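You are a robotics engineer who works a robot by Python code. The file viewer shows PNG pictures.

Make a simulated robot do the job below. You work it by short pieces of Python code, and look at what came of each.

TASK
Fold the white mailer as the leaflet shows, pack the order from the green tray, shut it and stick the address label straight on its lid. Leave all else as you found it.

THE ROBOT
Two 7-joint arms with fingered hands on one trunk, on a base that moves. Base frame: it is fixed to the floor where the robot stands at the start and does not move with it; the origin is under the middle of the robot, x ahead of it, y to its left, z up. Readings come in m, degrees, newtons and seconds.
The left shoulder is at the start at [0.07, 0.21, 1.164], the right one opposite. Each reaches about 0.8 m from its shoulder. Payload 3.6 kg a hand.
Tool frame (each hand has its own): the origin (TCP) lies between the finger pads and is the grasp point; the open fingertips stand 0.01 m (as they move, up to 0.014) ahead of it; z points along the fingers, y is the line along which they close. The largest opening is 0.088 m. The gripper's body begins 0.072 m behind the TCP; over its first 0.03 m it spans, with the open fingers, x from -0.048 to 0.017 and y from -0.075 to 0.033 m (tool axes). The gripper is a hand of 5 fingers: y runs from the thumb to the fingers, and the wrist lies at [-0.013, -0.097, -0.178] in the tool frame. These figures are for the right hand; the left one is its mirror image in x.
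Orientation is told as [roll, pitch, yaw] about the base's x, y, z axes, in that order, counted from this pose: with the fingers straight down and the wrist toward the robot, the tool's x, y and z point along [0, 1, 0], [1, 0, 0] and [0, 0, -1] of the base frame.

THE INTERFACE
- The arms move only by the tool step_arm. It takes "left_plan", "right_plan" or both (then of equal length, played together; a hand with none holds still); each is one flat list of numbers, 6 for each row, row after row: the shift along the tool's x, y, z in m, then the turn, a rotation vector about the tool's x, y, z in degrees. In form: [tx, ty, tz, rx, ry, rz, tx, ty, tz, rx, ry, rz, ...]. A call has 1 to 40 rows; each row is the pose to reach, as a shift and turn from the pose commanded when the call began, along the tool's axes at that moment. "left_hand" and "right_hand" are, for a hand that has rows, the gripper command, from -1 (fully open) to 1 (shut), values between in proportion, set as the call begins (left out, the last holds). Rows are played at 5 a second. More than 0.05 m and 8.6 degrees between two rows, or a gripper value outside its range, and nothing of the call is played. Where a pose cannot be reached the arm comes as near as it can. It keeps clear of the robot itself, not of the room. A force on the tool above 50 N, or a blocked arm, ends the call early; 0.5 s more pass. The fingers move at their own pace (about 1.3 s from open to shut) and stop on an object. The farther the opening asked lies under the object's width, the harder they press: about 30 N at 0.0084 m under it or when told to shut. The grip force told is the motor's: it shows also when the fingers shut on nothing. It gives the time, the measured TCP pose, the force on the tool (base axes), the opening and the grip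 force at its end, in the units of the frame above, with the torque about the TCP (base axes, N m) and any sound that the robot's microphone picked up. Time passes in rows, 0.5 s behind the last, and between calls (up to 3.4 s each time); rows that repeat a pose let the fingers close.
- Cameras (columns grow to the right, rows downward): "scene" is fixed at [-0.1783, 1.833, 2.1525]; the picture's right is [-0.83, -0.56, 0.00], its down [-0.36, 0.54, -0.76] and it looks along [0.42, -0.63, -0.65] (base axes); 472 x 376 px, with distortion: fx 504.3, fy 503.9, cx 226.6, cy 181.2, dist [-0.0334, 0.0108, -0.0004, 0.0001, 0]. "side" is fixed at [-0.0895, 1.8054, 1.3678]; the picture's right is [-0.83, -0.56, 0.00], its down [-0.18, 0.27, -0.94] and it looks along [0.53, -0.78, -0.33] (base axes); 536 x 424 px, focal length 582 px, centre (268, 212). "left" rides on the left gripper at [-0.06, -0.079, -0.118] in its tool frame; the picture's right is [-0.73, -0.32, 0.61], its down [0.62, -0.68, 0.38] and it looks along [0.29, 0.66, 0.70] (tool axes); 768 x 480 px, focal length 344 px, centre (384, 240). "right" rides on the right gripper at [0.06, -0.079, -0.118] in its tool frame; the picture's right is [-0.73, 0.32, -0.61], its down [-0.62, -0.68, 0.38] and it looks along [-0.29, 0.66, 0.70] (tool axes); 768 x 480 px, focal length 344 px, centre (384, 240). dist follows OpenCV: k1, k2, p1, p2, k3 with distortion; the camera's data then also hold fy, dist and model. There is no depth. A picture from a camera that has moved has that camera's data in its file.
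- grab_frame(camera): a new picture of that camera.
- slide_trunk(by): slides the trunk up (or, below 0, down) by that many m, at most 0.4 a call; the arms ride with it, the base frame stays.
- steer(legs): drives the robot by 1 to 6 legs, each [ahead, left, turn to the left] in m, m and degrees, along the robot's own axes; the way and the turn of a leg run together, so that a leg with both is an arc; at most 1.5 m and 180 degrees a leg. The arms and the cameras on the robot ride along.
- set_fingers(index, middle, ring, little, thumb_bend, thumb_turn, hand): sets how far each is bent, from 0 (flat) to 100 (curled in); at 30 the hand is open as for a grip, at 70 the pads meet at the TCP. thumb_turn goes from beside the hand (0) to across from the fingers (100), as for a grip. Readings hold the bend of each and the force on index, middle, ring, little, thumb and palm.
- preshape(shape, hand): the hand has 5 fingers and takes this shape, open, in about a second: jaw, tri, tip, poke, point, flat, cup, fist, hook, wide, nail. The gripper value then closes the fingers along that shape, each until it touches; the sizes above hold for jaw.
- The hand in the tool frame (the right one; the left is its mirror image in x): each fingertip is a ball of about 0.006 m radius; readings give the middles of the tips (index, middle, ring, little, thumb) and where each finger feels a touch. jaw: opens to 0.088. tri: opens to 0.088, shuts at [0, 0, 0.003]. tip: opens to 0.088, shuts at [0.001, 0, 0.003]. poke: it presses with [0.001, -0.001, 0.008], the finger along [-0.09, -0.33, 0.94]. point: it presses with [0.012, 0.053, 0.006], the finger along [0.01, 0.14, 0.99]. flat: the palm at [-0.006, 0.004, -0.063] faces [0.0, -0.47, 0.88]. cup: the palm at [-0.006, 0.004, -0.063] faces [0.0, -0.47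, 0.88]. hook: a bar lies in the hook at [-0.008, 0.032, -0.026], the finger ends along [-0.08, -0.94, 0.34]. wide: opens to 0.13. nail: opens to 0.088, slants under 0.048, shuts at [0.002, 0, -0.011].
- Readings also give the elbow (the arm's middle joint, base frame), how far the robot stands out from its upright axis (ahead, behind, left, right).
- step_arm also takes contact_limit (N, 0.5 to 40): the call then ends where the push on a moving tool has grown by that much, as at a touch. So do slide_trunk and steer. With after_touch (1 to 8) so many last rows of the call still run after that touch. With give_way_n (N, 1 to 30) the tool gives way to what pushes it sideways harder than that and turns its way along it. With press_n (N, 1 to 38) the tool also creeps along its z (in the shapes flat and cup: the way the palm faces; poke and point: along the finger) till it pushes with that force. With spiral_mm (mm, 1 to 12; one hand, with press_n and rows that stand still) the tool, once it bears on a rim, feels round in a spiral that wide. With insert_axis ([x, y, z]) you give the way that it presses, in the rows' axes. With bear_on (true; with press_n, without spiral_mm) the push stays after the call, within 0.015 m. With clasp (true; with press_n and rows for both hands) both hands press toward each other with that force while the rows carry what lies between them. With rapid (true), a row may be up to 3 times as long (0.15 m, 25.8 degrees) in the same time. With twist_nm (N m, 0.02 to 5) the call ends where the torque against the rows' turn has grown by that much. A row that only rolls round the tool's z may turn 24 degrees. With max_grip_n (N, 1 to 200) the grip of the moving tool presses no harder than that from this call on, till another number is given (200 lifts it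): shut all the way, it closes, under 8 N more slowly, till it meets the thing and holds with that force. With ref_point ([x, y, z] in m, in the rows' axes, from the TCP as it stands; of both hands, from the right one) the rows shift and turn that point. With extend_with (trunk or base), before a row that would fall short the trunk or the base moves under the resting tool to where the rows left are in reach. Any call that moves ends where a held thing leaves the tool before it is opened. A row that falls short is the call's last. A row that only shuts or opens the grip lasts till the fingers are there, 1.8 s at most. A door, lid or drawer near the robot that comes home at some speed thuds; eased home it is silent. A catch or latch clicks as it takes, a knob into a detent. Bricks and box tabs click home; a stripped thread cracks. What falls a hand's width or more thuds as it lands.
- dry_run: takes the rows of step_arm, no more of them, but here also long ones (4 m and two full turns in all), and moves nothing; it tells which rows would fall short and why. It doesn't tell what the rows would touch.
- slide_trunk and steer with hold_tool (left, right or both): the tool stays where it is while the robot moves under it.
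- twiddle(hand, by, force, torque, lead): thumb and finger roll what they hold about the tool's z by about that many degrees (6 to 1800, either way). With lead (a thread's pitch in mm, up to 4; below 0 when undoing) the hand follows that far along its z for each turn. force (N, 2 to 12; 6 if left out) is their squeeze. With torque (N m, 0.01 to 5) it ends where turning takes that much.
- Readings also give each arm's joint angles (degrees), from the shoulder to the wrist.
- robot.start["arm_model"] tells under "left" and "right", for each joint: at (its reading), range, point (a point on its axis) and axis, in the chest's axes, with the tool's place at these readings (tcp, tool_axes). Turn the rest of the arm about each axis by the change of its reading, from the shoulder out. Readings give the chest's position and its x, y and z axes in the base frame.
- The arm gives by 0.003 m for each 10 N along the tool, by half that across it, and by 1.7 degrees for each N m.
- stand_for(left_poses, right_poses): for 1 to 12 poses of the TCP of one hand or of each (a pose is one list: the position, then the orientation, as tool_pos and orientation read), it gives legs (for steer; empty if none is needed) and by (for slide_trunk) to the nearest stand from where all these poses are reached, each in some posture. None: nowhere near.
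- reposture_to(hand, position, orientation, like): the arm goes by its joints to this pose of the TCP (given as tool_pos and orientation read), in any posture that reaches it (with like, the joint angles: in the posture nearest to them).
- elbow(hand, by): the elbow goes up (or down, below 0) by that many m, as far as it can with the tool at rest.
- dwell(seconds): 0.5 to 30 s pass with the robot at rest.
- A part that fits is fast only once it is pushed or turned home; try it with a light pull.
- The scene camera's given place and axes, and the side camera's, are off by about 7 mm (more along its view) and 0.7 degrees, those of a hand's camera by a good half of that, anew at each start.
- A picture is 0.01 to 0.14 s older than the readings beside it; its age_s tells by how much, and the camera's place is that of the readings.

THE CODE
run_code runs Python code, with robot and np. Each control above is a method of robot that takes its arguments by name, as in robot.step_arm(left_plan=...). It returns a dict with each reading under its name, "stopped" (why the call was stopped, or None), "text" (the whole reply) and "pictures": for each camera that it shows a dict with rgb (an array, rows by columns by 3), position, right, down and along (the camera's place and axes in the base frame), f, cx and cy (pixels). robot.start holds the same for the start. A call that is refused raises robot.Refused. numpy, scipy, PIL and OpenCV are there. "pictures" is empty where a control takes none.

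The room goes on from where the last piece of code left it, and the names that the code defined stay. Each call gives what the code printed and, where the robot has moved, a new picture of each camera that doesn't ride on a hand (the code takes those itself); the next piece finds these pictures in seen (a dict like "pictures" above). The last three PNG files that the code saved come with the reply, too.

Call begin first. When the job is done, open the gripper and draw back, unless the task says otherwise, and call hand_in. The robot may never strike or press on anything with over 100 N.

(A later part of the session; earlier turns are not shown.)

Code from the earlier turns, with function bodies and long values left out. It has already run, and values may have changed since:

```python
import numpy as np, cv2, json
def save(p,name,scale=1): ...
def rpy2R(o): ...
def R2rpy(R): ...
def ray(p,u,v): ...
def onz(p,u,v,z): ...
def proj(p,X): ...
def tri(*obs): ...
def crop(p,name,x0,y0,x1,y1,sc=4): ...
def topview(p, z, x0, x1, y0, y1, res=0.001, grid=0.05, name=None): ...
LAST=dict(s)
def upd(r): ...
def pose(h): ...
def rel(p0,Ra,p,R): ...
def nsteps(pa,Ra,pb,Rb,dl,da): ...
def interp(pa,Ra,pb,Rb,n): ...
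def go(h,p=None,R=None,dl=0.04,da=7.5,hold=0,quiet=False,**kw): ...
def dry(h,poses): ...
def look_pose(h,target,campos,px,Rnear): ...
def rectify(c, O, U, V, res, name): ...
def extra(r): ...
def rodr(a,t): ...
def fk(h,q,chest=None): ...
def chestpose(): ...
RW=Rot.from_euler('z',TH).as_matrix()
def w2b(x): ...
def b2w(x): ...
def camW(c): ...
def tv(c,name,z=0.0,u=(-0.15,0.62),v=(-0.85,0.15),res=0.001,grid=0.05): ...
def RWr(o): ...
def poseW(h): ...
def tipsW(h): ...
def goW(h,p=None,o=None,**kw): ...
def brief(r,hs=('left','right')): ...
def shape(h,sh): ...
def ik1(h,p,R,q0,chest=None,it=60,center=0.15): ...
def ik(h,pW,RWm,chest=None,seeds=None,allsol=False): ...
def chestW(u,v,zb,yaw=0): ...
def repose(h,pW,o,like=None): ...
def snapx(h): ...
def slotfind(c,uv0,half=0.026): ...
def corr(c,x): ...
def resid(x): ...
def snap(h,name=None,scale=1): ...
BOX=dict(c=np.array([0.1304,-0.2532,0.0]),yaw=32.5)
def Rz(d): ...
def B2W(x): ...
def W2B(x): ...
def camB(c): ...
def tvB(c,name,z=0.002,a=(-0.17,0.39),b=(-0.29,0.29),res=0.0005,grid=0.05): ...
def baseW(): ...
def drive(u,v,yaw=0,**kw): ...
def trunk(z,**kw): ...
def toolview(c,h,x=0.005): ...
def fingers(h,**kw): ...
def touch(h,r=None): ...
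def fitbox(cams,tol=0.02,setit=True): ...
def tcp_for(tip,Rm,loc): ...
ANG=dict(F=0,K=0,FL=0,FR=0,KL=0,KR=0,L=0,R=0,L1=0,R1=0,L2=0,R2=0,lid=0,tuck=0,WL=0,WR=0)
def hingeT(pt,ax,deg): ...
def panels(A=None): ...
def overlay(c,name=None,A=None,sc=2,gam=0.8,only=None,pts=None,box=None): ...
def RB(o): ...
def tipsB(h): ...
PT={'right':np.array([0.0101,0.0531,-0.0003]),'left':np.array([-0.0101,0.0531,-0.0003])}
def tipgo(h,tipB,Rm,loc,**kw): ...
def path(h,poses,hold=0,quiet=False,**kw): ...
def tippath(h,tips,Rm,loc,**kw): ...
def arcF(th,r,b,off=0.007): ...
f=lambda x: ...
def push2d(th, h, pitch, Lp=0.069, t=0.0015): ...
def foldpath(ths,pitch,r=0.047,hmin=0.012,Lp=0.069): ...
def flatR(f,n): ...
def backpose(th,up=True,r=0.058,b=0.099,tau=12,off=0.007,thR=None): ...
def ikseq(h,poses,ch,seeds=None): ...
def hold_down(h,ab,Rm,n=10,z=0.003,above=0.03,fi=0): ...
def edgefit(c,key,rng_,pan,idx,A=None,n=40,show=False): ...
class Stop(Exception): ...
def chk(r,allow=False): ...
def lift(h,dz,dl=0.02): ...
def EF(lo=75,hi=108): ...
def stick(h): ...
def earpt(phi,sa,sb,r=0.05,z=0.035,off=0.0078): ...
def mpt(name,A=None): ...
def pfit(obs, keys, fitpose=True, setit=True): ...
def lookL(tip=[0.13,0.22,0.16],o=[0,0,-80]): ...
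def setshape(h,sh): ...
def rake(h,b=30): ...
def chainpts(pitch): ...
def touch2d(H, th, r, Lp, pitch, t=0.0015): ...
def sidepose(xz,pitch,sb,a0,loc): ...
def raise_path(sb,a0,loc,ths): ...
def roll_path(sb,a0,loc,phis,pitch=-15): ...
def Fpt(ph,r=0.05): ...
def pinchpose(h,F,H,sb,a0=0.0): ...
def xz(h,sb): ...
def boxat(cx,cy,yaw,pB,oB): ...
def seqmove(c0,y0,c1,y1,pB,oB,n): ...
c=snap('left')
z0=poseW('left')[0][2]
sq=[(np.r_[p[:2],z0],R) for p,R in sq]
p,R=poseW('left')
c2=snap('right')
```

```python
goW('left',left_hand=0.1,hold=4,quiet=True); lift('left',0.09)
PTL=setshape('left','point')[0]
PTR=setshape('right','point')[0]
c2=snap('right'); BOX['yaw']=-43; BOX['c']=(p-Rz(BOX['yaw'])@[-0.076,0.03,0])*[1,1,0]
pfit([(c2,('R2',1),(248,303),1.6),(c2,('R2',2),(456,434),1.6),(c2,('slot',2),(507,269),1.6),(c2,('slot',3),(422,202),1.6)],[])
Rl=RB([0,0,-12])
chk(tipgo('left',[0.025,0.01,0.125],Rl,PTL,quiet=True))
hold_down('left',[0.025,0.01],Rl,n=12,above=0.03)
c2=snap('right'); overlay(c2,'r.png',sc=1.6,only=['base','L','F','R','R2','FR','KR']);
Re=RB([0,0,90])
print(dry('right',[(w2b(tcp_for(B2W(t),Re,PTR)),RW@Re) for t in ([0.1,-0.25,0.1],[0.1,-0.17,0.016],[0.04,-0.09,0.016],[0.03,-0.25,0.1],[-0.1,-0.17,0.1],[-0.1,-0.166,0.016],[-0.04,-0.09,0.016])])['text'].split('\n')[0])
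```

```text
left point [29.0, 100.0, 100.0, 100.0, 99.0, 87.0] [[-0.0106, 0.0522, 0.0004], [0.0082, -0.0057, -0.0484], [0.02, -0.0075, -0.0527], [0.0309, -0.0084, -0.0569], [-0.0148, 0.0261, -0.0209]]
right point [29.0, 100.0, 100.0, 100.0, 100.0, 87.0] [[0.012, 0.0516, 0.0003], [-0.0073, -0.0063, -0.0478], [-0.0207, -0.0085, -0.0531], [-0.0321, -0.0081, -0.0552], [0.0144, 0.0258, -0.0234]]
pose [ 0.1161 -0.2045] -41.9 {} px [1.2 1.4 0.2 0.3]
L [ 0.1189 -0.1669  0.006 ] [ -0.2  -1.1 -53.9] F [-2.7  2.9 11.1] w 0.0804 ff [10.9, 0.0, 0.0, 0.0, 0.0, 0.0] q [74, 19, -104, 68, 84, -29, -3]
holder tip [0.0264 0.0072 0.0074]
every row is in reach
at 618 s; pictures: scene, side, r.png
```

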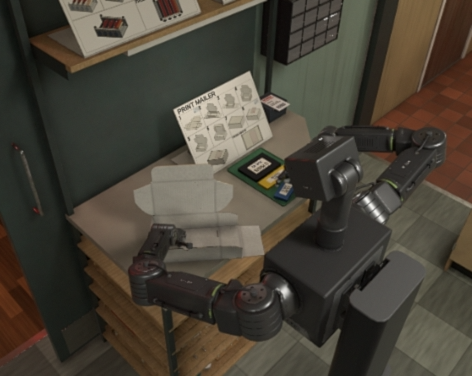

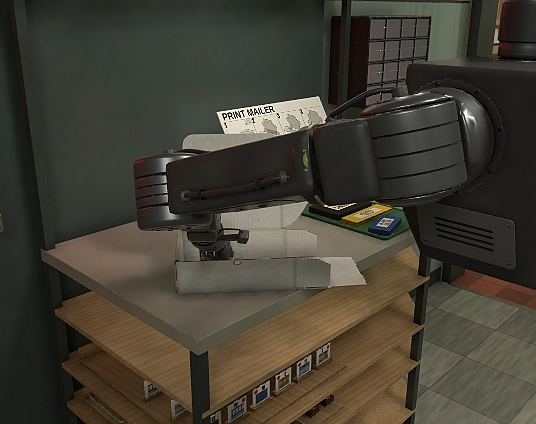

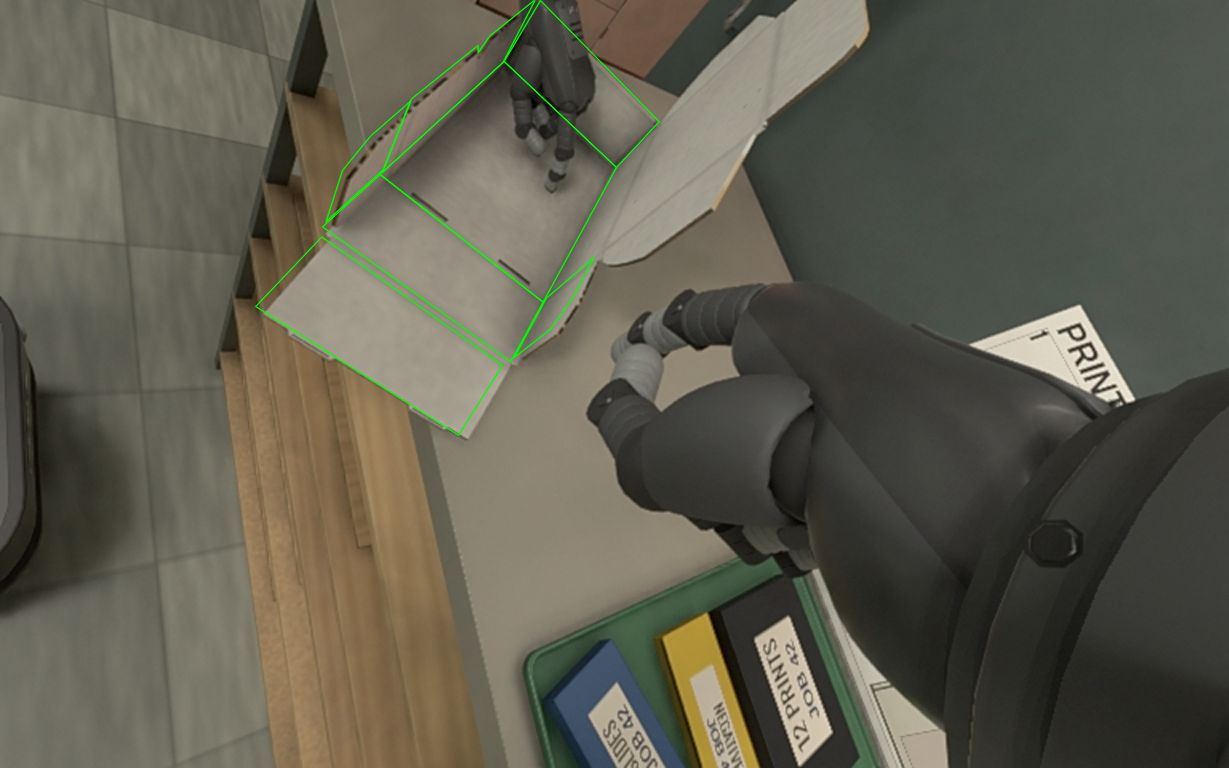

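```python
pfit([(c2,('R2',1),(265,313),1.6),(c2,('R2',2),(468,438),1.6),(c2,('slot',2),(514,271),1.6),(c2,('slot',3),(430,207),1.6)],[])
Re=RB([0,0,90])
chk(tipgo('right',[0.105,-0.25,0.07],Re,PTR,quiet=True))
chk(tipgo('right',[0.10,-0.215,0.018],Re,PTR,dl=0.015,quiet=True))
chk(tipgo('right',[0.098,-0.17,0.017],Re,PTR,dl=0.012,contact_limit=3))
r=tippath('right',[earpt(p,1,-1,r=np.interp(p,[10,60],[0.056,0.05]),z=0.017) for p in range(-6,83,8)],Re,PTR,contact_limit=5,hold=2); print(tipsB('right')[0],touch('right'))
c=snap('right'); overlay(c,'r.png',dict(KR=82),sc=1.3);
```

```text
pose [ 0.1177 -0.2051] -40.9 {} px [0.4 0.4 0.5 0.5]
R [ 0.0546 -0.4441  0.0177] [ 0.1  0.4 48.7] F [-0.8 -0.2 -0.1] w 0.0804 ff [0.0, 0.0, 0.1, 0.1, 0.0, 0.1] q [36, 56, -48, 89, 81, -50, -32]
R [ 0.0308 -0.3676  0.0166] [ 0.2 -0.1 49.1] F [-0.1 -1.3  0.1] w 0.0804 ff [0.9, 0.0, 0.0, 0.1, 0.0, 0.0] q [35, 52, -52, 100, 67, -49, -15]
[ 0.0296 -0.1262  0.0165] [[0.0147, 0.0583, -0.0016], None, None, None, None]
at 628 s; pictures: scene, side, r.png
```

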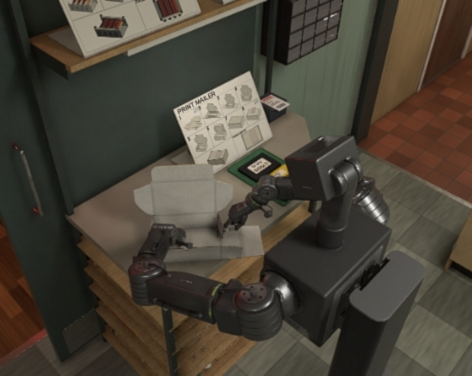

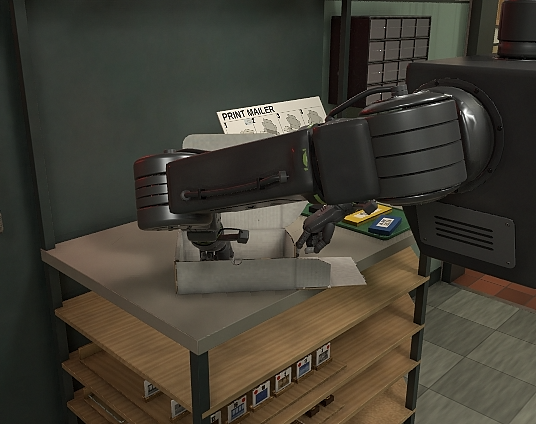

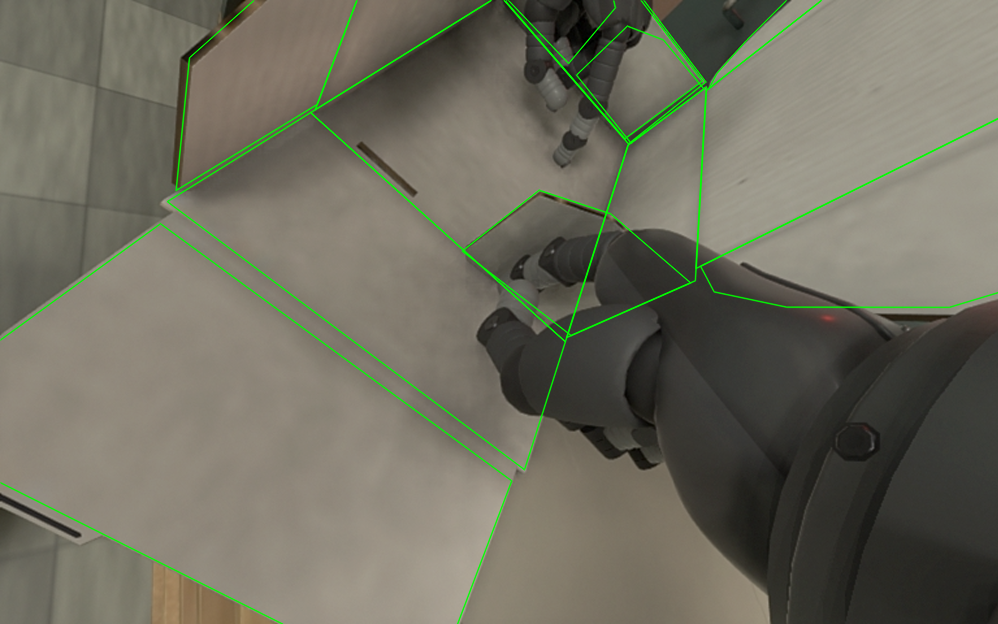

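```python
chk(tipgo('right',[0.03,-0.165,0.024],Re,PTR,dl=0.01,quiet=True))
fingers('right',ring=22); upd(robot.dwell(seconds=1.2)); print(LAST['right_bend'],LAST['right_fingertips'],tipsB('right'))
RING=np.array(LAST['right_fingertips'][2]); Re2=RB([0,-3,90])
t0=tipsB('right')[2]
r=tippath('right',[[0.052,-0.148,0.02],[0.043,-0.138,0.02]]+[earpt(p,1,-1,r=0.04,z=0.02) for p in range(83,134,5)],Re2,RING,contact_limit=5,hold=2); print(tipsB('right'),touch('right'))
c=snap('right'); overlay(c,'r.png',dict(KR=133),sc=1.3);
r=tippath('right',[earpt(p,1,-1,r=0.04,z=0.02) for p in range(123,80,-10)]+[[0.036,-0.2,0.03]],Re2,RING,hold=1)
tipgo('right',[0.036,-0.26,0.10],Re2,RING,quiet=True,hold=2)
c=snap('right'); overlay(c,'r2.png',dict(KR=90),sc=1.3);
```

```text
right [29.0, 100.0, 87.0, 100.0, 100.0, 87.0] [[0.0116, 0.0531, -0.0003], [-0.0073, -0.0063, -0.0478], [-0.0222, -0.0059, -0.0344], [-0.0321, -0.0081, -0.0552], [0.0144, 0.0258, -0.0234]] [0.0, 0.0, 0.1, 0.1, 0.0, 0.0] []
[29.0, 100.0, 73.0, 100.0, 100.0, 87.0] [[0.0116, 0.0531, -0.0003], [-0.0073, -0.0063, -0.0478], [-0.0222, 0.0105, -0.0163], [-0.0321, -0.0081, -0.0552], [0.0144, 0.0258, -0.0234]] [[ 0.0307 -0.1623  0.0251]
 [ 0.0493 -0.2217  0.0726]
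 [ 0.0644 -0.2049  0.0413]
 [ 0.0741 -0.2235  0.0802]
 [ 0.0278 -0.1896  0.0481]]
R [ 0.0367 -0.3463  0.0037] [ 0.3 -3.3 49.3] F [-1.6 -0.4  0.1] w 0.0204 ff [1.1, 0.0, 3.0, 0.0, 0.0, 0.0] q [34, 49, -52, 98, 66, -46, -15]
  >> stopped in row 3 (right hand): the force on the tool changed by as much as was asked; the commanded pose now lies on the row's line, as far along as the tool got
[[ 0.0189 -0.1056  0.0074]
 [ 0.0387 -0.1688  0.051 ]
 [ 0.0533 -0.1074  0.0099]
 [ 0.0635 -0.1709  0.0582]
 [ 0.0168 -0.1354  0.0286]] [[0.0118, 0.0528, 0.0048], None, [-0.0265, 0.0583, -0.0168], None, None]
R [-0.0146 -0.3728  0.0113] [-0.4 -2.8 49. ] F [ 0.2  1.5 -0.4] w 0.0199 ff [0.0, 0.1, 0.1, 0.0, 0.0, 0.0] q [26, 60, -51, 110, 64, -42, -10]
at 640 s; pictures: scene, side, r.png, r2.png
```

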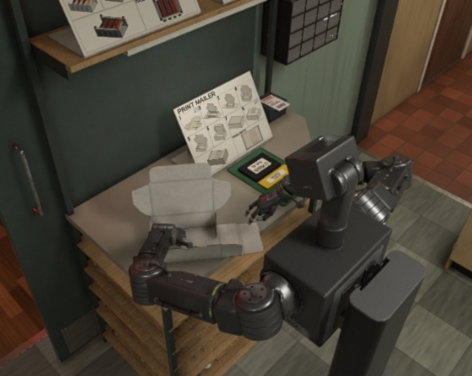

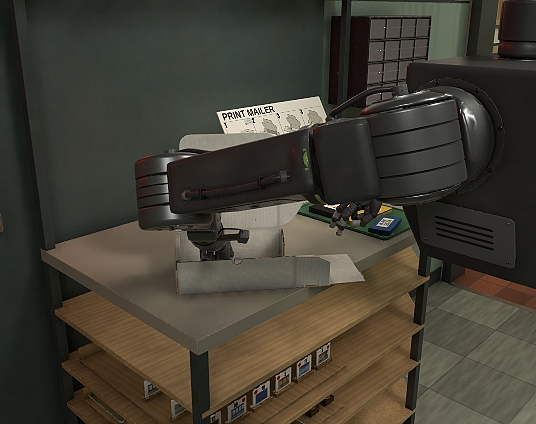

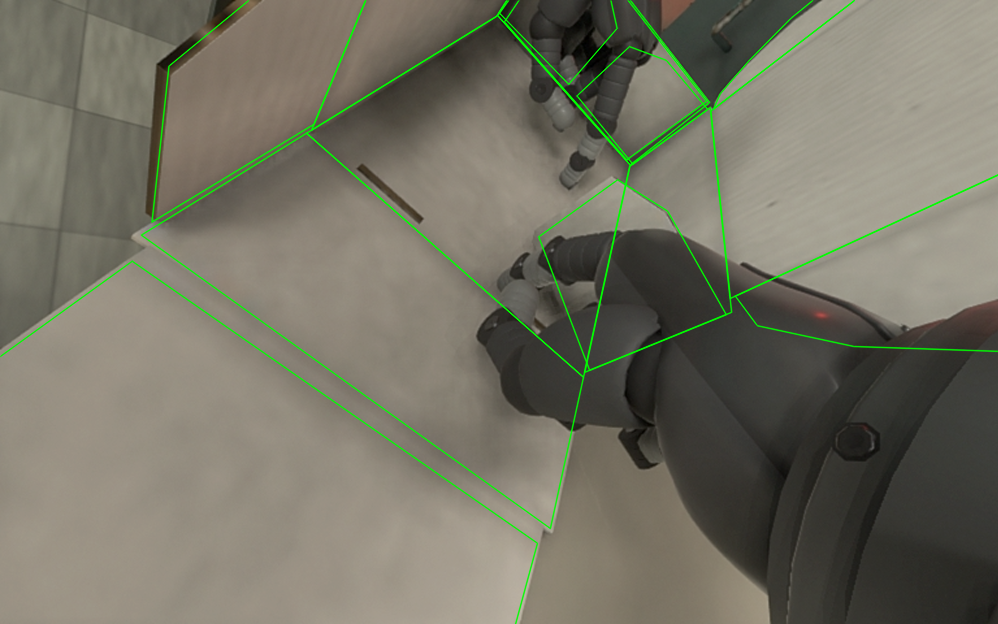

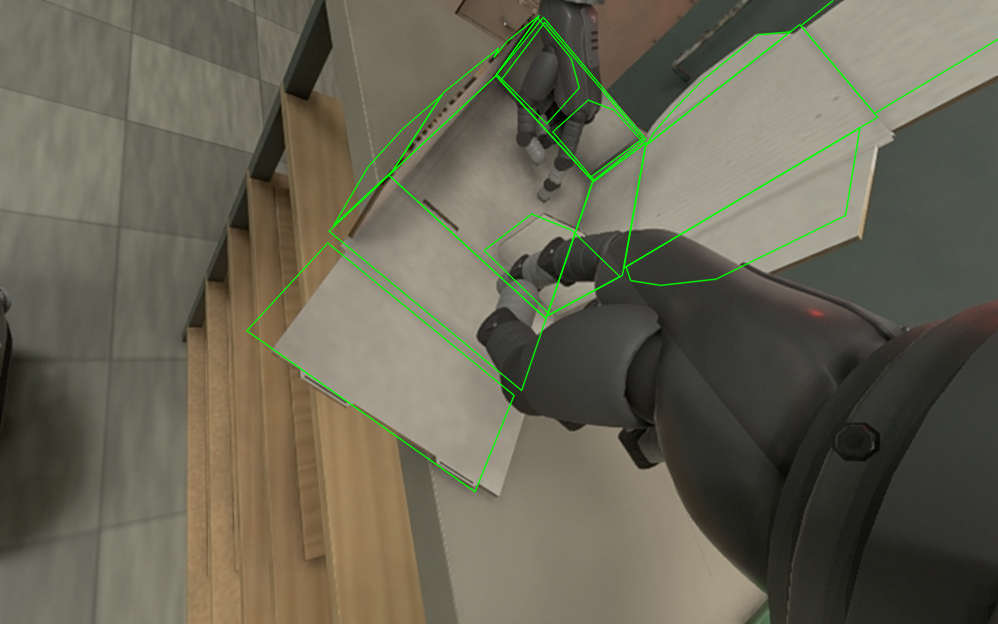

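```python
def settle(h,n=8):
    prev=None
    for k in range(n):
        r=upd(robot.dwell(seconds=0.6)); T=np.array(r[h+'_fingertips'])
        if prev is not None and np.abs(T-prev).max()<0.0015: break
        prev=T
    print(h,r[h+'_bend'],r[h+'_fingertips']); return T
lift('right',0.06); settle('right')
chk(goW('right',B2W([0.11,-0.27,0.15]),RB([0,0,85]),hold=2))
c=snap('right'); overlay(c,'r.png',dict(KR=90),sc=1.6); brief(LAST,('left',))
```

```text
right [29.0, 100.0, 22.0, 100.0, 100.0, 87.0] [[0.0118, 0.053, 0.0003], [-0.0073, -0.0063, -0.0478], [-0.0237, 0.0595, -0.0028], [-0.0321, -0.0081, -0.0552], [0.0144, 0.0258, -0.0234]]
R [ 0.0229 -0.4809  0.1535] [ 0.2  0.  44.1] F [ 0.1 -0.1  0.3] w 0.0199 ff [0.1, 0.0, 0.0, 0.0, 0.1, 0.0] q [38, 72, -39, 106, 88, -60, -20]
L [ 0.1218 -0.168   0.0052] [ -0.3  -1.2 -53.8] F [ 1.9 -0.5 12.2] w 0.0806 ff [12.0, 0.0, 0.0, 0.0, 0.1, 0.0] q [74, 19, -104, 68, 84, -28, -3]
at 643 s; pictures: scene, side, r.png
```

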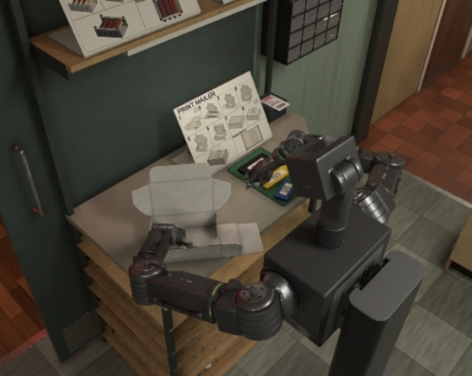

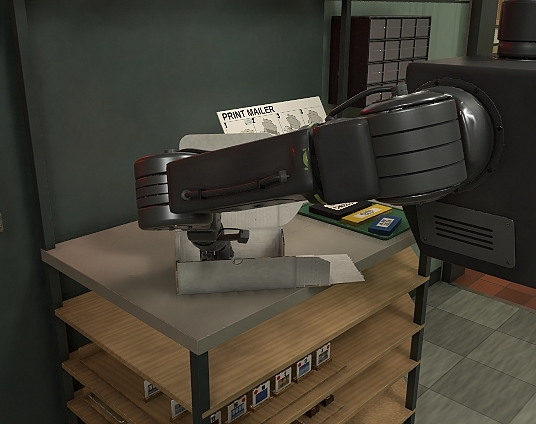

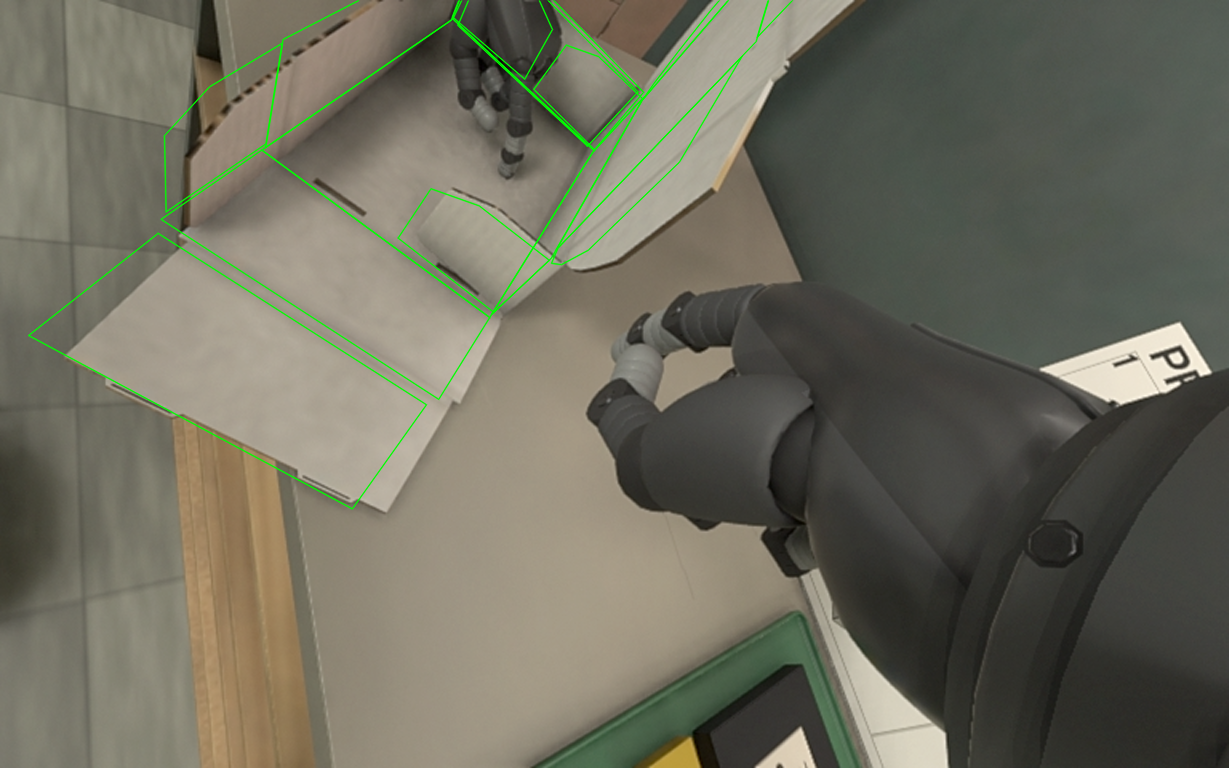

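```python
ANG['KR']=97
pfit([(c,('R2',1),(65,356),1.6),(c,('R2',2),(387,513),1.6),(c,('slot',3),(340,197),1.6),(c,('R',2),(459,403),1.6),(c,('KR',2),(452,189),1.6),(c,('KR',3),(497,205),1.6),(c,('KR',1),(416,240),1.6),(c,('KR',4),(560,262),1.6),(c,('WR',4),(715,189),1.6),(c,('FR',2),(189,156),1.6),(c,('FR',1),(186,226),1.6)],['KR','K','lid','F'])
overlay(c,'r.png',sc=1.6);
```

```text
pose [ 0.121  -0.2053] -38.4 {'KR': 96.1, 'K': 88.4, 'lid': -2.4, 'F': 87.3} px [1.  1.9 0.4 0.7 1.2 1.2 1.9 1.  0.5 0.3 1.2]
at 643 s; pictures: r.png
```

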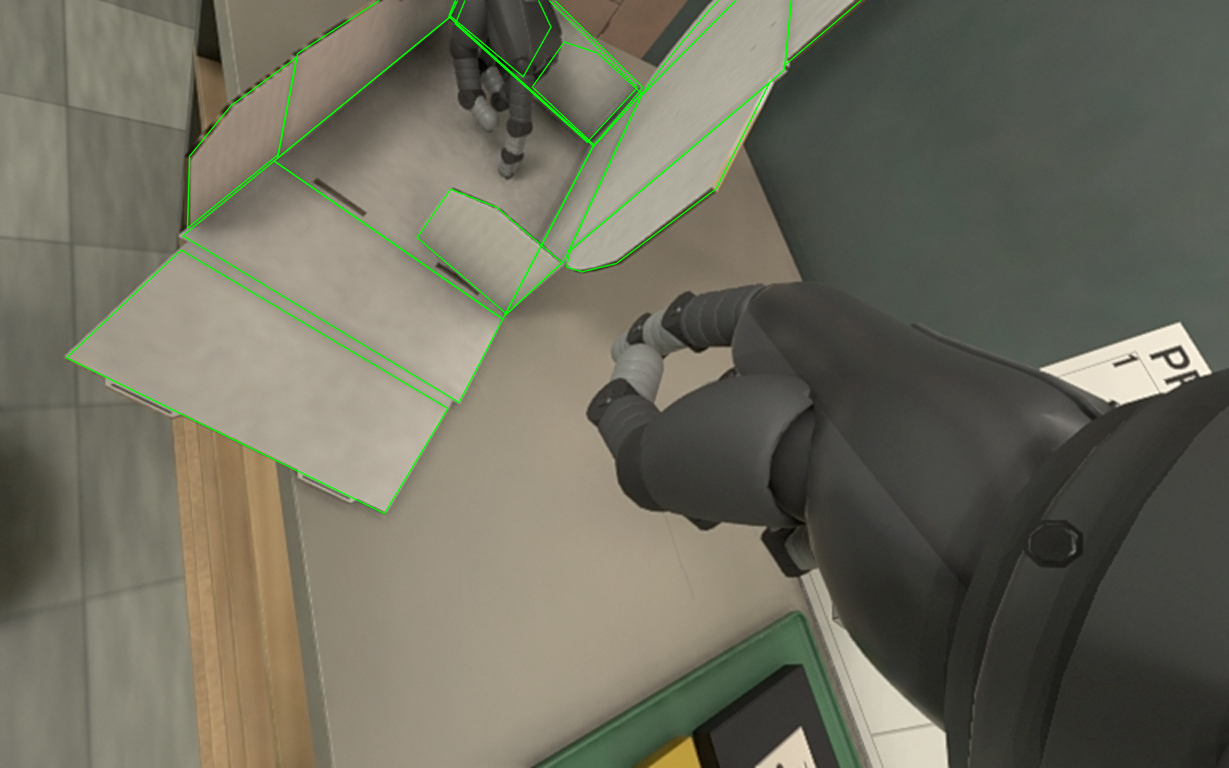

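```python
PTR=setshape('right','point')[0]; assert np.linalg.norm(PTR-PT['right'])<0.005
Re=RB([0,0,90])
chk(tipgo('right',[-0.05,-0.25,0.13],Re,PTR,quiet=True))
chk(tipgo('right',[-0.107,-0.17,0.09],Re,PTR,quiet=True))
chk(tipgo('right',[-0.102,-0.167,0.017],Re,PTR,dl=0.015))
chk(tippath('right',[earpt(p,-1,-1,r=0.053,z=0.017) for p in range(-5,60,8)],Re,PTR,contact_limit=5,hold=1))
chk(tippath('right',[earpt(p,-1,-1,r=np.interp(p,[60,100],[0.05,0.043]),z=0.017) for p in range(62,135,6)],Re,PTR,contact_limit=5,hold=2)); print(tipsB('right')[0],earpt(134,-1,-1,r=0.043,z=0.017),touch('right'))
c=snap('right'); overlay(c,'r.png',dict(FR=134),sc=1.3);
r=tippath('right',[earpt(p,-1,-1,r=0.043,z=0.017) for p in range(124,70,-10)]+[[-0.035,-0.2,0.03]],Re,PTR,hold=1)
tipgo('right',[0.0,-0.26,0.14],Re,PTR,quiet=True)
chk(goW('right',B2W([0.09,-0.27,0.15]),RB([0,0,85]),hold=2))
c=snap('right'); overlay(c,'r2.png',dict(FR=90),sc=1.6);
```

```text
right point [29.0, 100.0, 100.0, 100.0, 100.0, 87.0] [[0.0118, 0.053, 0.0003], [-0.0073, -0.0063, -0.0478], [-0.0214, -0.0076, -0.0519], [-0.0321, -0.0081, -0.0552], [0.0144, 0.0258, -0.0234]]
R [-0.0858 -0.3213  0.0167] [ 0.1  0.3 51.6] F [0.3 0.1 0.4] w 0.0 ff [0.1, 0.0, 0.1, 0.0, 0.1, 0.0] q [22, 60, -54, 125, 48, -49, 6]
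R [-0.0201 -0.35    0.0167] [ 0.2 -0.3 51.8] F [-1.2  0.8  0.3] w 0.0809 ff [0.9, 0.0, 0.0, 0.0, 0.0, 0.0] q [30, 57, -53, 111, 62, -48, -8]
R [ 0.0112 -0.3001  0.0162] [-0.3  0.3 51.8] F [-0.6 -0.6  0.4] w 0.0809 ff [1.1, 0.0, 0.0, 0.0, 0.0, 0.1] q [35, 46, -55, 105, 56, -54, -5]
[-0.0388 -0.0912  0.0152] [-0.0387 -0.0887  0.017 ] [[0.0155, 0.0571, -0.0024], None, None, None, None]
R [-0.0525 -0.3883  0.0328] [-0.1 -0.3 51.7] F [-0.7 -0.4 -0.4] w 0.0809 ff [0.1, 0.1, 0.0, 0.0, 0.1, 0.0] q [25, 68, -50, 118, 67, -43, -10]
R [ 0.0218 -0.4755  0.1487] [ 0.2  0.5 46.5] F [-0.6 -0.4 -0.6] w 0.0809 ff [0.0, 0.0, 0.1, 0.0, 0.1, 0.0] q [41, 71, -42, 106, 89, -59, -22]
at 661 s; pictures: scene, side, r.png, r2.png
```

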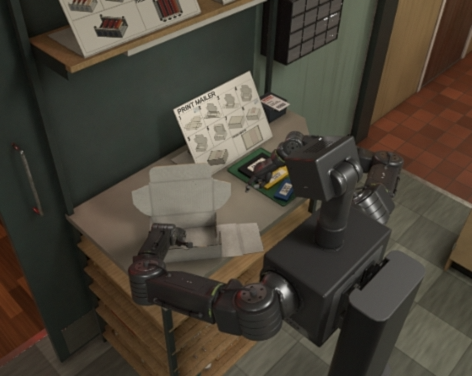

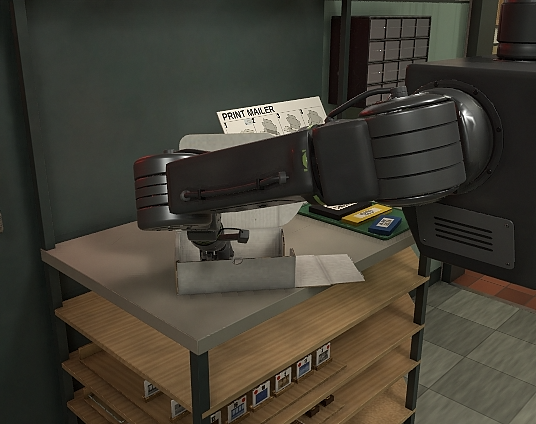

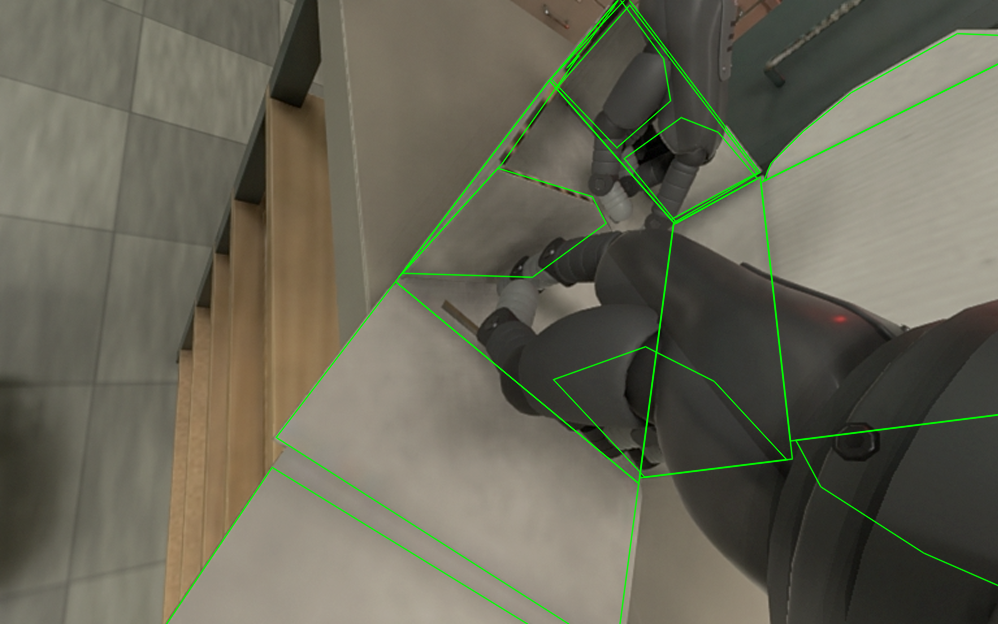

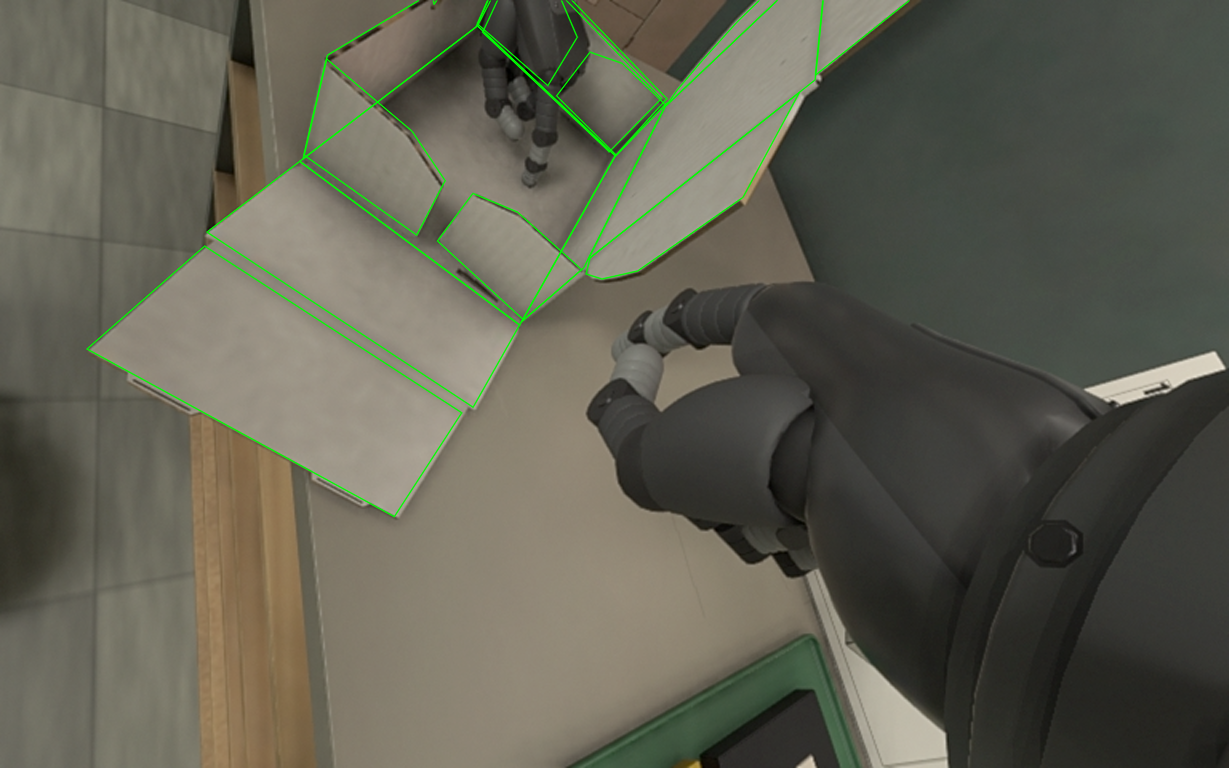

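```python
ANG['FR']=91
Rn=RB([0,0,80])
chk(tipgo('right',[0.018,-0.086,0.10],Rn,PTR,quiet=True))
chk(tipgo('right',[0.018,-0.086,0.054],Rn,PTR,dl=0.01,contact_limit=2,quiet=True))
tipgo('right',[0.018,-0.110,0.054],Rn,PTR,dl=0.004,hold=1); print(tipsB('right')[0])
tipgo('right',[0.018,-0.095,0.056],Rn,PTR,dl=0.008,quiet=True)
lift('right',0.05)
chk(goW('right',B2W([0.07,-0.29,0.15]),RB([0,0,85]),hold=2,quiet=True))
rake('right'); locR=settle('right')[1]
c=snap('right'); overlay(c,'r2.png',dict(KR=88),sc=1.6);
pp=raise_path(-1,-0.02,locR,np.arange(-6,91,6))
ap=[sidepose([-0.19,0.08],-25,-1,-0.02,locR),sidepose([-0.19,-0.04],-52,-1,-0.02,locR)]
print(dry('right',[(w2b(p),RW@R) for p,R in ap+pp])['text'].split('\n')[0])
T=np.array(LAST['right_fingertips']); print([np.round((p+T@R.T)[:,[0,2]],3).tolist() for p,R in pp[:4]])
```

```text
R [ 0.0351 -0.3488  0.0536] [-0.   0.4 41.4] F [-0.  -0.4 -0.3] w 0.0809 ff [0.2, 0.0, 0.1, 0.0, 0.0, 0.1] q [38, 52, -52, 107, 58, -55, 3]
[ 0.0194 -0.1115  0.0527]
right flat [0.0, 0.0, 0.0, 0.0, 32.0, 0.0] [[0.0111, 0.0814, -0.0213], [-0.009, 0.0888, -0.0163], [-0.028, 0.0819, -0.0198], [-0.0459, 0.0638, -0.0314], [0.0352, 0.0479, -0.0405]]
right [22.0, 26.0, 30.0, 31.0, 33.0, 10.0] [[0.0064, 0.059, -0.0022], [-0.0083, 0.0552, 0.0028], [-0.023, 0.051, 0.0004], [-0.0398, 0.0479, -0.0171], [0.0352, 0.0479, -0.0405]]
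right [31.0, 30.0, 30.0, 34.0, 33.0, 11.0] [[0.0046, 0.0477, 0.0031], [-0.0091, 0.0491, 0.0035], [-0.023, 0.051, 0.0004], [-0.0392, 0.0453, -0.0142], [0.034, 0.048, -0.0404]]
every row is in reach
[[[-0.051, -0.049], [-0.04, -0.048], [-0.03, -0.044], [-0.026, -0.04], [-0.095, -0.022]], [[-0.054, -0.032], [-0.042, -0.032], [-0.032, -0.028], [-0.029, -0.024], [-0.098, -0.005]], [[-0.056, -0.017], [-0.044, -0.017], [-0.034, -0.013], [-0.03, -0.008], [-0.099, 0.012]], [[-0.056, -0.002], [-0.045, -0.001], [-0.034, 0.002], [-0.031, 0.008], [-0.098, 0.029]]]
at 677 s; pictures: scene, side, r2.png
```

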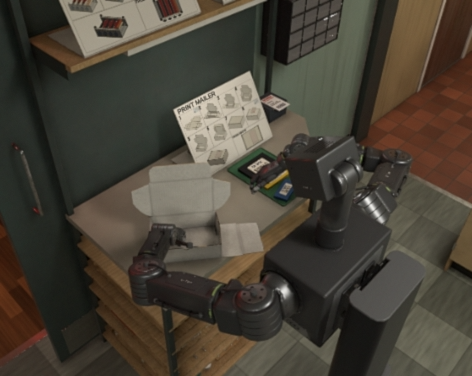

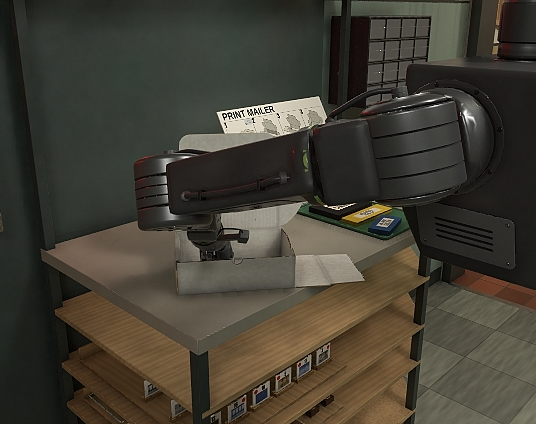

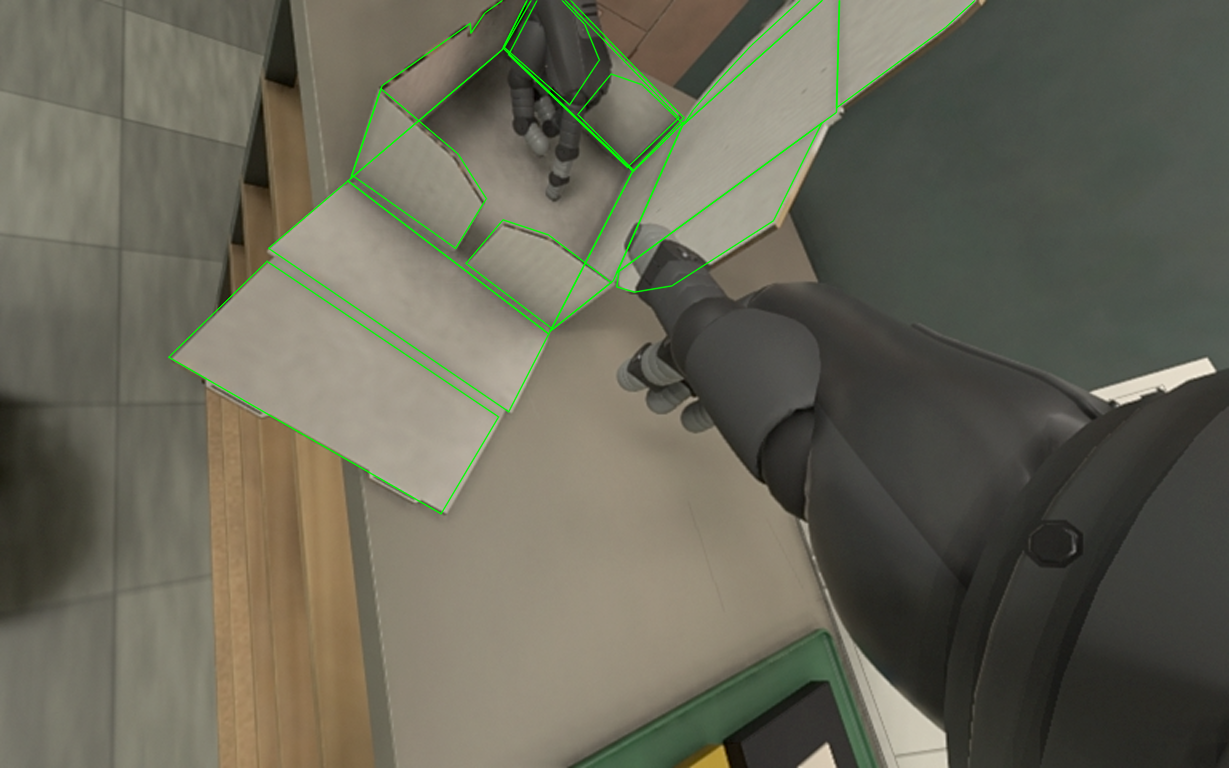

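```python
ANG['KR']=88
ths=np.arange(-6,91,6)
pp=[raise_path(-1,np.interp(t,[18,72],[-0.04,0.0]),locR,[t])[0] for t in ths]
ap=[sidepose([-0.19,0.08],-25,-1,-0.04,locR),sidepose([-0.19,-0.04],-52,-1,-0.04,locR)]
print(dry('right',[(w2b(p),RW@R) for p,R in ap+pp])['text'].split('\n')[0])
chk(path('right',ap))
chk(goW('right',*pp[0],dl=0.012,contact_limit=3))
chk(path('right',pp[1:12],contact_limit=8,hold=2)); print(tipsB('right')[1],touch('right'))
c=snap('right'); overlay(c,'r.png',dict(R=58),sc=1.3,only=['base','R','R2']);
assert any(x is not None for x in (touch('right') or [None]))
chk(path('right',pp[12:]+roll_path(-1,0.0,locR,[8,16,24,32,40]),contact_limit=8,hold=1)); print(tipsB('right')[1],touch('right'))
chk(path('right',roll_path(-1,0.0,locR,np.arange(48,97,8)),contact_limit=8,hold=2)); print(tipsB('right')[1],touch('right'))
c=snap('right'); overlay(c,'r2.png',dict(R=90,R1=48,R2=48),sc=1.3,only=['base','R','R2']);
```

```text
every row is in reach
R [-0.1296 -0.4424 -0.0746] [ -0.5 -52.1  52. ] F [ 0.6 -0.8  0.3] w 0.0369 ff [0.0, 0.1, 0.1, 0.0, 0.0, 0.0] q [-20, 23, 13, 74, 128, -74, -119]
R [-0.0811 -0.3827 -0.083 ] [ -0.2 -52.1  51.8] F [ 0.2 -0.3 -0.4] w 0.0369 ff [0.0, 0.0, 0.0, 0.0, 0.1, 0.0] q [-13, 19, 7, 74, 123, -66, -118]
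R [-0.0383 -0.3806  0.0828] [  0.3 -19.9  51.3] F [ 0.2 -1.9 -0.2] w 0.0369 ff [0.0, 1.0, 0.0, 0.0, 0.1, 0.1] q [-6, 55, -8, 120, 80, -44, -33]
[-0.0078 -0.188   0.0972] [None, [-0.0076, 0.0614, -0.0106], None, None, None]
R [ 0.0254 -0.3077  0.1111] [  0.3 -15.4  51.4] F [-1.4 -3.3  0.3] w 0.0354 ff [1.9, 0.0, 0.0, 0.0, 0.0, 0.0] q [20, 42, -25, 114, 63, -59, -16]
[ 0.0004 -0.091   0.1209] [[0.0085, 0.0552, 0.006], None, None, None, None]
R [ 0.0489 -0.2825  0.07  ] [ -0.2 -14.9  51.6] F [-0.3 -0.8  1. ] w 0.0366 ff [0.1, 1.4, 0.1, 0.1, 0.0, 0.0] q [23, 36, -30, 105, 59, -56, -20]
[ 0.0031 -0.0566  0.0795] [None, [-0.0074, 0.0522, 0.0088], None, None, None]
at 700 s; pictures: scene, side, r.png, r2.png
```

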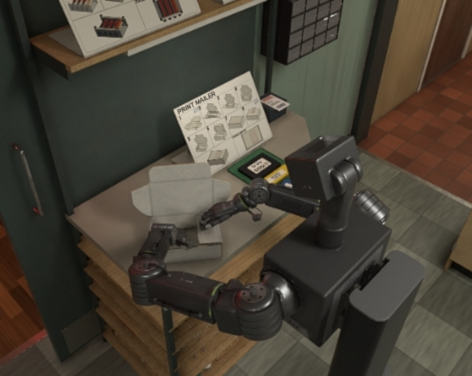

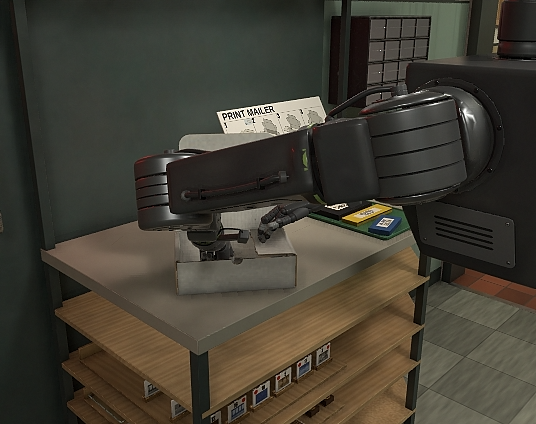

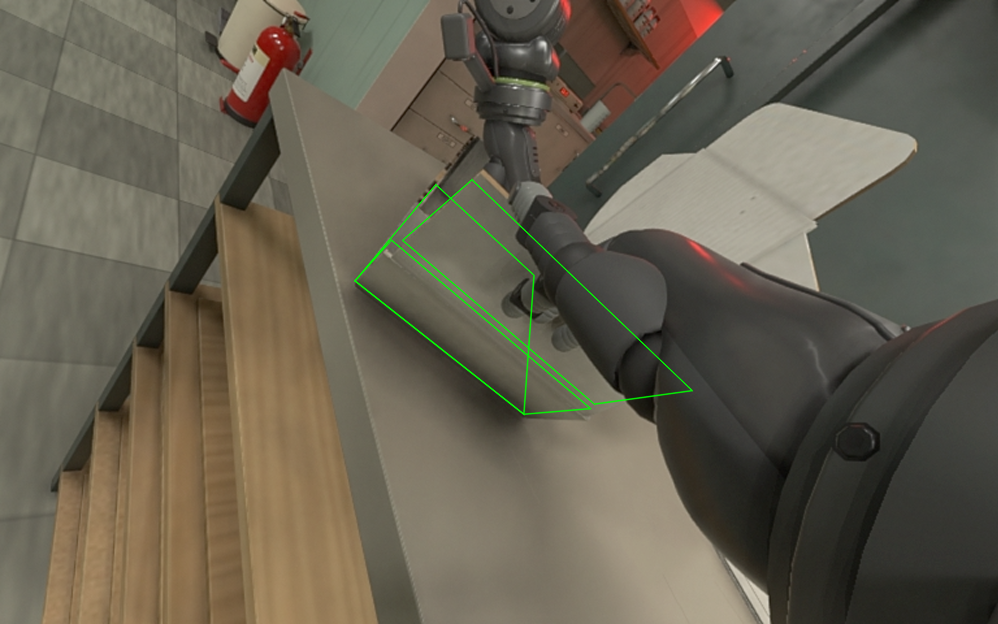

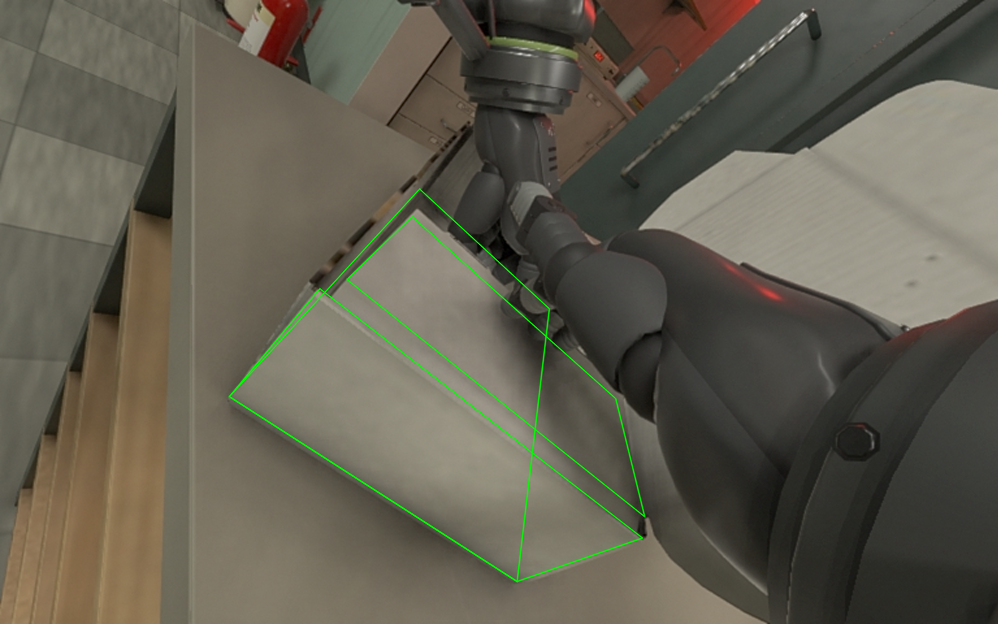

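```python
ANG.update(R=90,R1=48,R2=48)
fingers('right',thumb_turn=5,thumb_bend=20); settle('right')
fingers('right',thumb_turn=97,thumb_bend=28); settle('right'); print(tipsB('right'))
r=shape('right','jaw'); print(xz('right',-1))
dx=np.array([0.002,0])
for Hx,Hz in [(-0.028,0.051),(-0.018,0.05),(-0.009,0.05)]:
    p,Rm,g=pinchpose('right',np.array([0.057,0.075])+dx,np.array([Hx,Hz])+dx,-1)
    r=goW('right',p,Rm,right_hand=g,max_grip_n=14,hold=2); print(xz('right',-1))
for ph,Hz in [(108,0.046),(120,0.04),(135,0.034)]:
    p,Rm,g=pinchpose('right',Fpt(ph)+dx,np.array([-0.008,Hz])+dx,-1)
    r=goW('right',p,Rm,dl=0.004,da=2,contact_limit=10,quiet=True); print(extra(r)); r=goW('right',p,Rm,right_hand=g,hold=2); print(ph,xz('right',-1),Fpt(ph))
c=snap('right'); overlay(c,'r.png',dict(R1=67,R2=68),sc=1.3,only=['R','R2','base']);
```

```text
right [31.0, 31.0, 30.0, 30.0, 33.0, 6.0] [[0.0044, 0.0478, 0.0031], [-0.0116, 0.0495, 0.0034], [-0.0229, 0.0491, 0.0001], [-0.0394, 0.0468, -0.0155], [0.0815, 0.0036, -0.0495]] [0.2, 1.1, 0.0, 0.1, 0.1, 0.1] []
right [31.0, 31.0, 30.0, 30.0, 23.0, 7.0] [[0.0044, 0.0478, 0.0031], [-0.0116, 0.0495, 0.0034], [-0.0229, 0.0491, 0.0001], [-0.0394, 0.0468, -0.0155], [0.0896, -0.0326, -0.065]]
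right [31.0, 31.0, 30.0, 31.0, 30.0, 38.0] [[0.0044, 0.0478, 0.0031], [-0.0116, 0.0495, 0.0034], [-0.0229, 0.0491, 0.0001], [-0.0403, 0.0471, -0.0158], [0.0704, -0.0456, -0.0264]] [0.2, 1.0, 0.0, 0.0, 0.0, 0.0] []
right [31.0, 31.0, 30.0, 38.0, 13.0, 98.0] [[0.0044, 0.0478, 0.0031], [-0.0116, 0.0495, 0.0034], [-0.0229, 0.0491, 0.0001], [-0.0391, 0.0427, -0.0142], [0.0037, -0.0517, 0.0008]]
[[-0.0119 -0.0582  0.0793]
 [ 0.0041 -0.0565  0.0795]
 [ 0.0154 -0.0577  0.0826]
 [ 0.0316 -0.0676  0.0949]
 [-0.0112 -0.155   0.0561]]
right jaw [31.0, 30.0, 30.0, 34.0, 20.0, 97.0] [[0.0044, 0.0478, 0.0031], [-0.0098, 0.0503, 0.0033], [-0.0229, 0.0491, 0.0001], [-0.0364, 0.0458, -0.0147], [-0.0004, -0.051, 0.0017]]
[[0.0579, 0.0772], [0.0604, 0.0777], [0.0584, 0.0805], [-0.038, 0.0535]]
R [ 0.0513 -0.2791  0.0668] [ -0.2 -15.4  52. ] F [ 0.  -1.2  0.8] w 0.0774 ff [0.1, 0.9, 0.1, 0.0, 0.0, 0.0] q [23, 35, -30, 104, 59, -55, -21]
[[0.0588, 0.0736], [0.0582, 0.0737], [0.0585, 0.0768], [-0.0268, 0.0496]]
R [ 0.0553 -0.274   0.0668] [ -0.2 -18.7  51.4] F [ 0.2 -0.3  0.8] w 0.0688 ff [0.0, 0.8, 0.0, 0.0, 0.1, 0.0] q [21, 34, -30, 104, 60, -51, -23]
[[0.062, 0.0749], [0.0588, 0.0747], [0.0591, 0.0771], [-0.019, 0.0487]]
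R [ 0.056  -0.2709  0.0674] [  0.4 -20.7  51.9] F [ 0.1 -0.9  0. ] w 0.0606 ff [0.1, 0.9, 0.1, 0.0, 0.0, 0.1] q [21, 34, -29, 103, 62, -49, -25]
[[0.06, 0.0758], [0.0582, 0.075], [0.0571, 0.0781], [-0.0109, 0.0499]]
[]
R [ 0.0582 -0.2711  0.0605] [  0.3 -17.1  51.6] F [0.9 0.5 1.3] w 0.0529 ff [0.1, 1.2, 0.0, 0.0, 0.0, 0.0] q [23, 34, -31, 102, 60, -52, -23]
108 [[0.0575, 0.0645], [0.0587, 0.0656], [0.0573, 0.068], [-0.0061, 0.0464]] [0.0555 0.0658]
[]
R [ 0.0559 -0.2728  0.0526] [ -0.2 -13.7  51.6] F [0.2 0.  1.2] w 0.0501 ff [0.3, 1.3, 0.1, 0.0, 0.0, 0.1] q [24, 33, -32, 102, 57, -55, -21]
120 [[0.0531, 0.0546], [0.0542, 0.0555], [0.0535, 0.058], [-0.008, 0.0409]] [0.0531 0.055 ]
[]
R [ 0.0542 -0.2749  0.0427] [ 0.1 -8.8 51.5] F [-0.6  0.6  2.2] w 0.0404 ff [1.3, 1.0, 0.1, 0.0, 2.0, 0.0] q [26, 32, -34, 100, 55, -59, -19]
135 [[0.0477, 0.0426], [0.048, 0.0415], [0.0456, 0.0448], [-0.0043, 0.034]] [0.0471 0.0426]
at 719 s; pictures: scene, side, r.png
```

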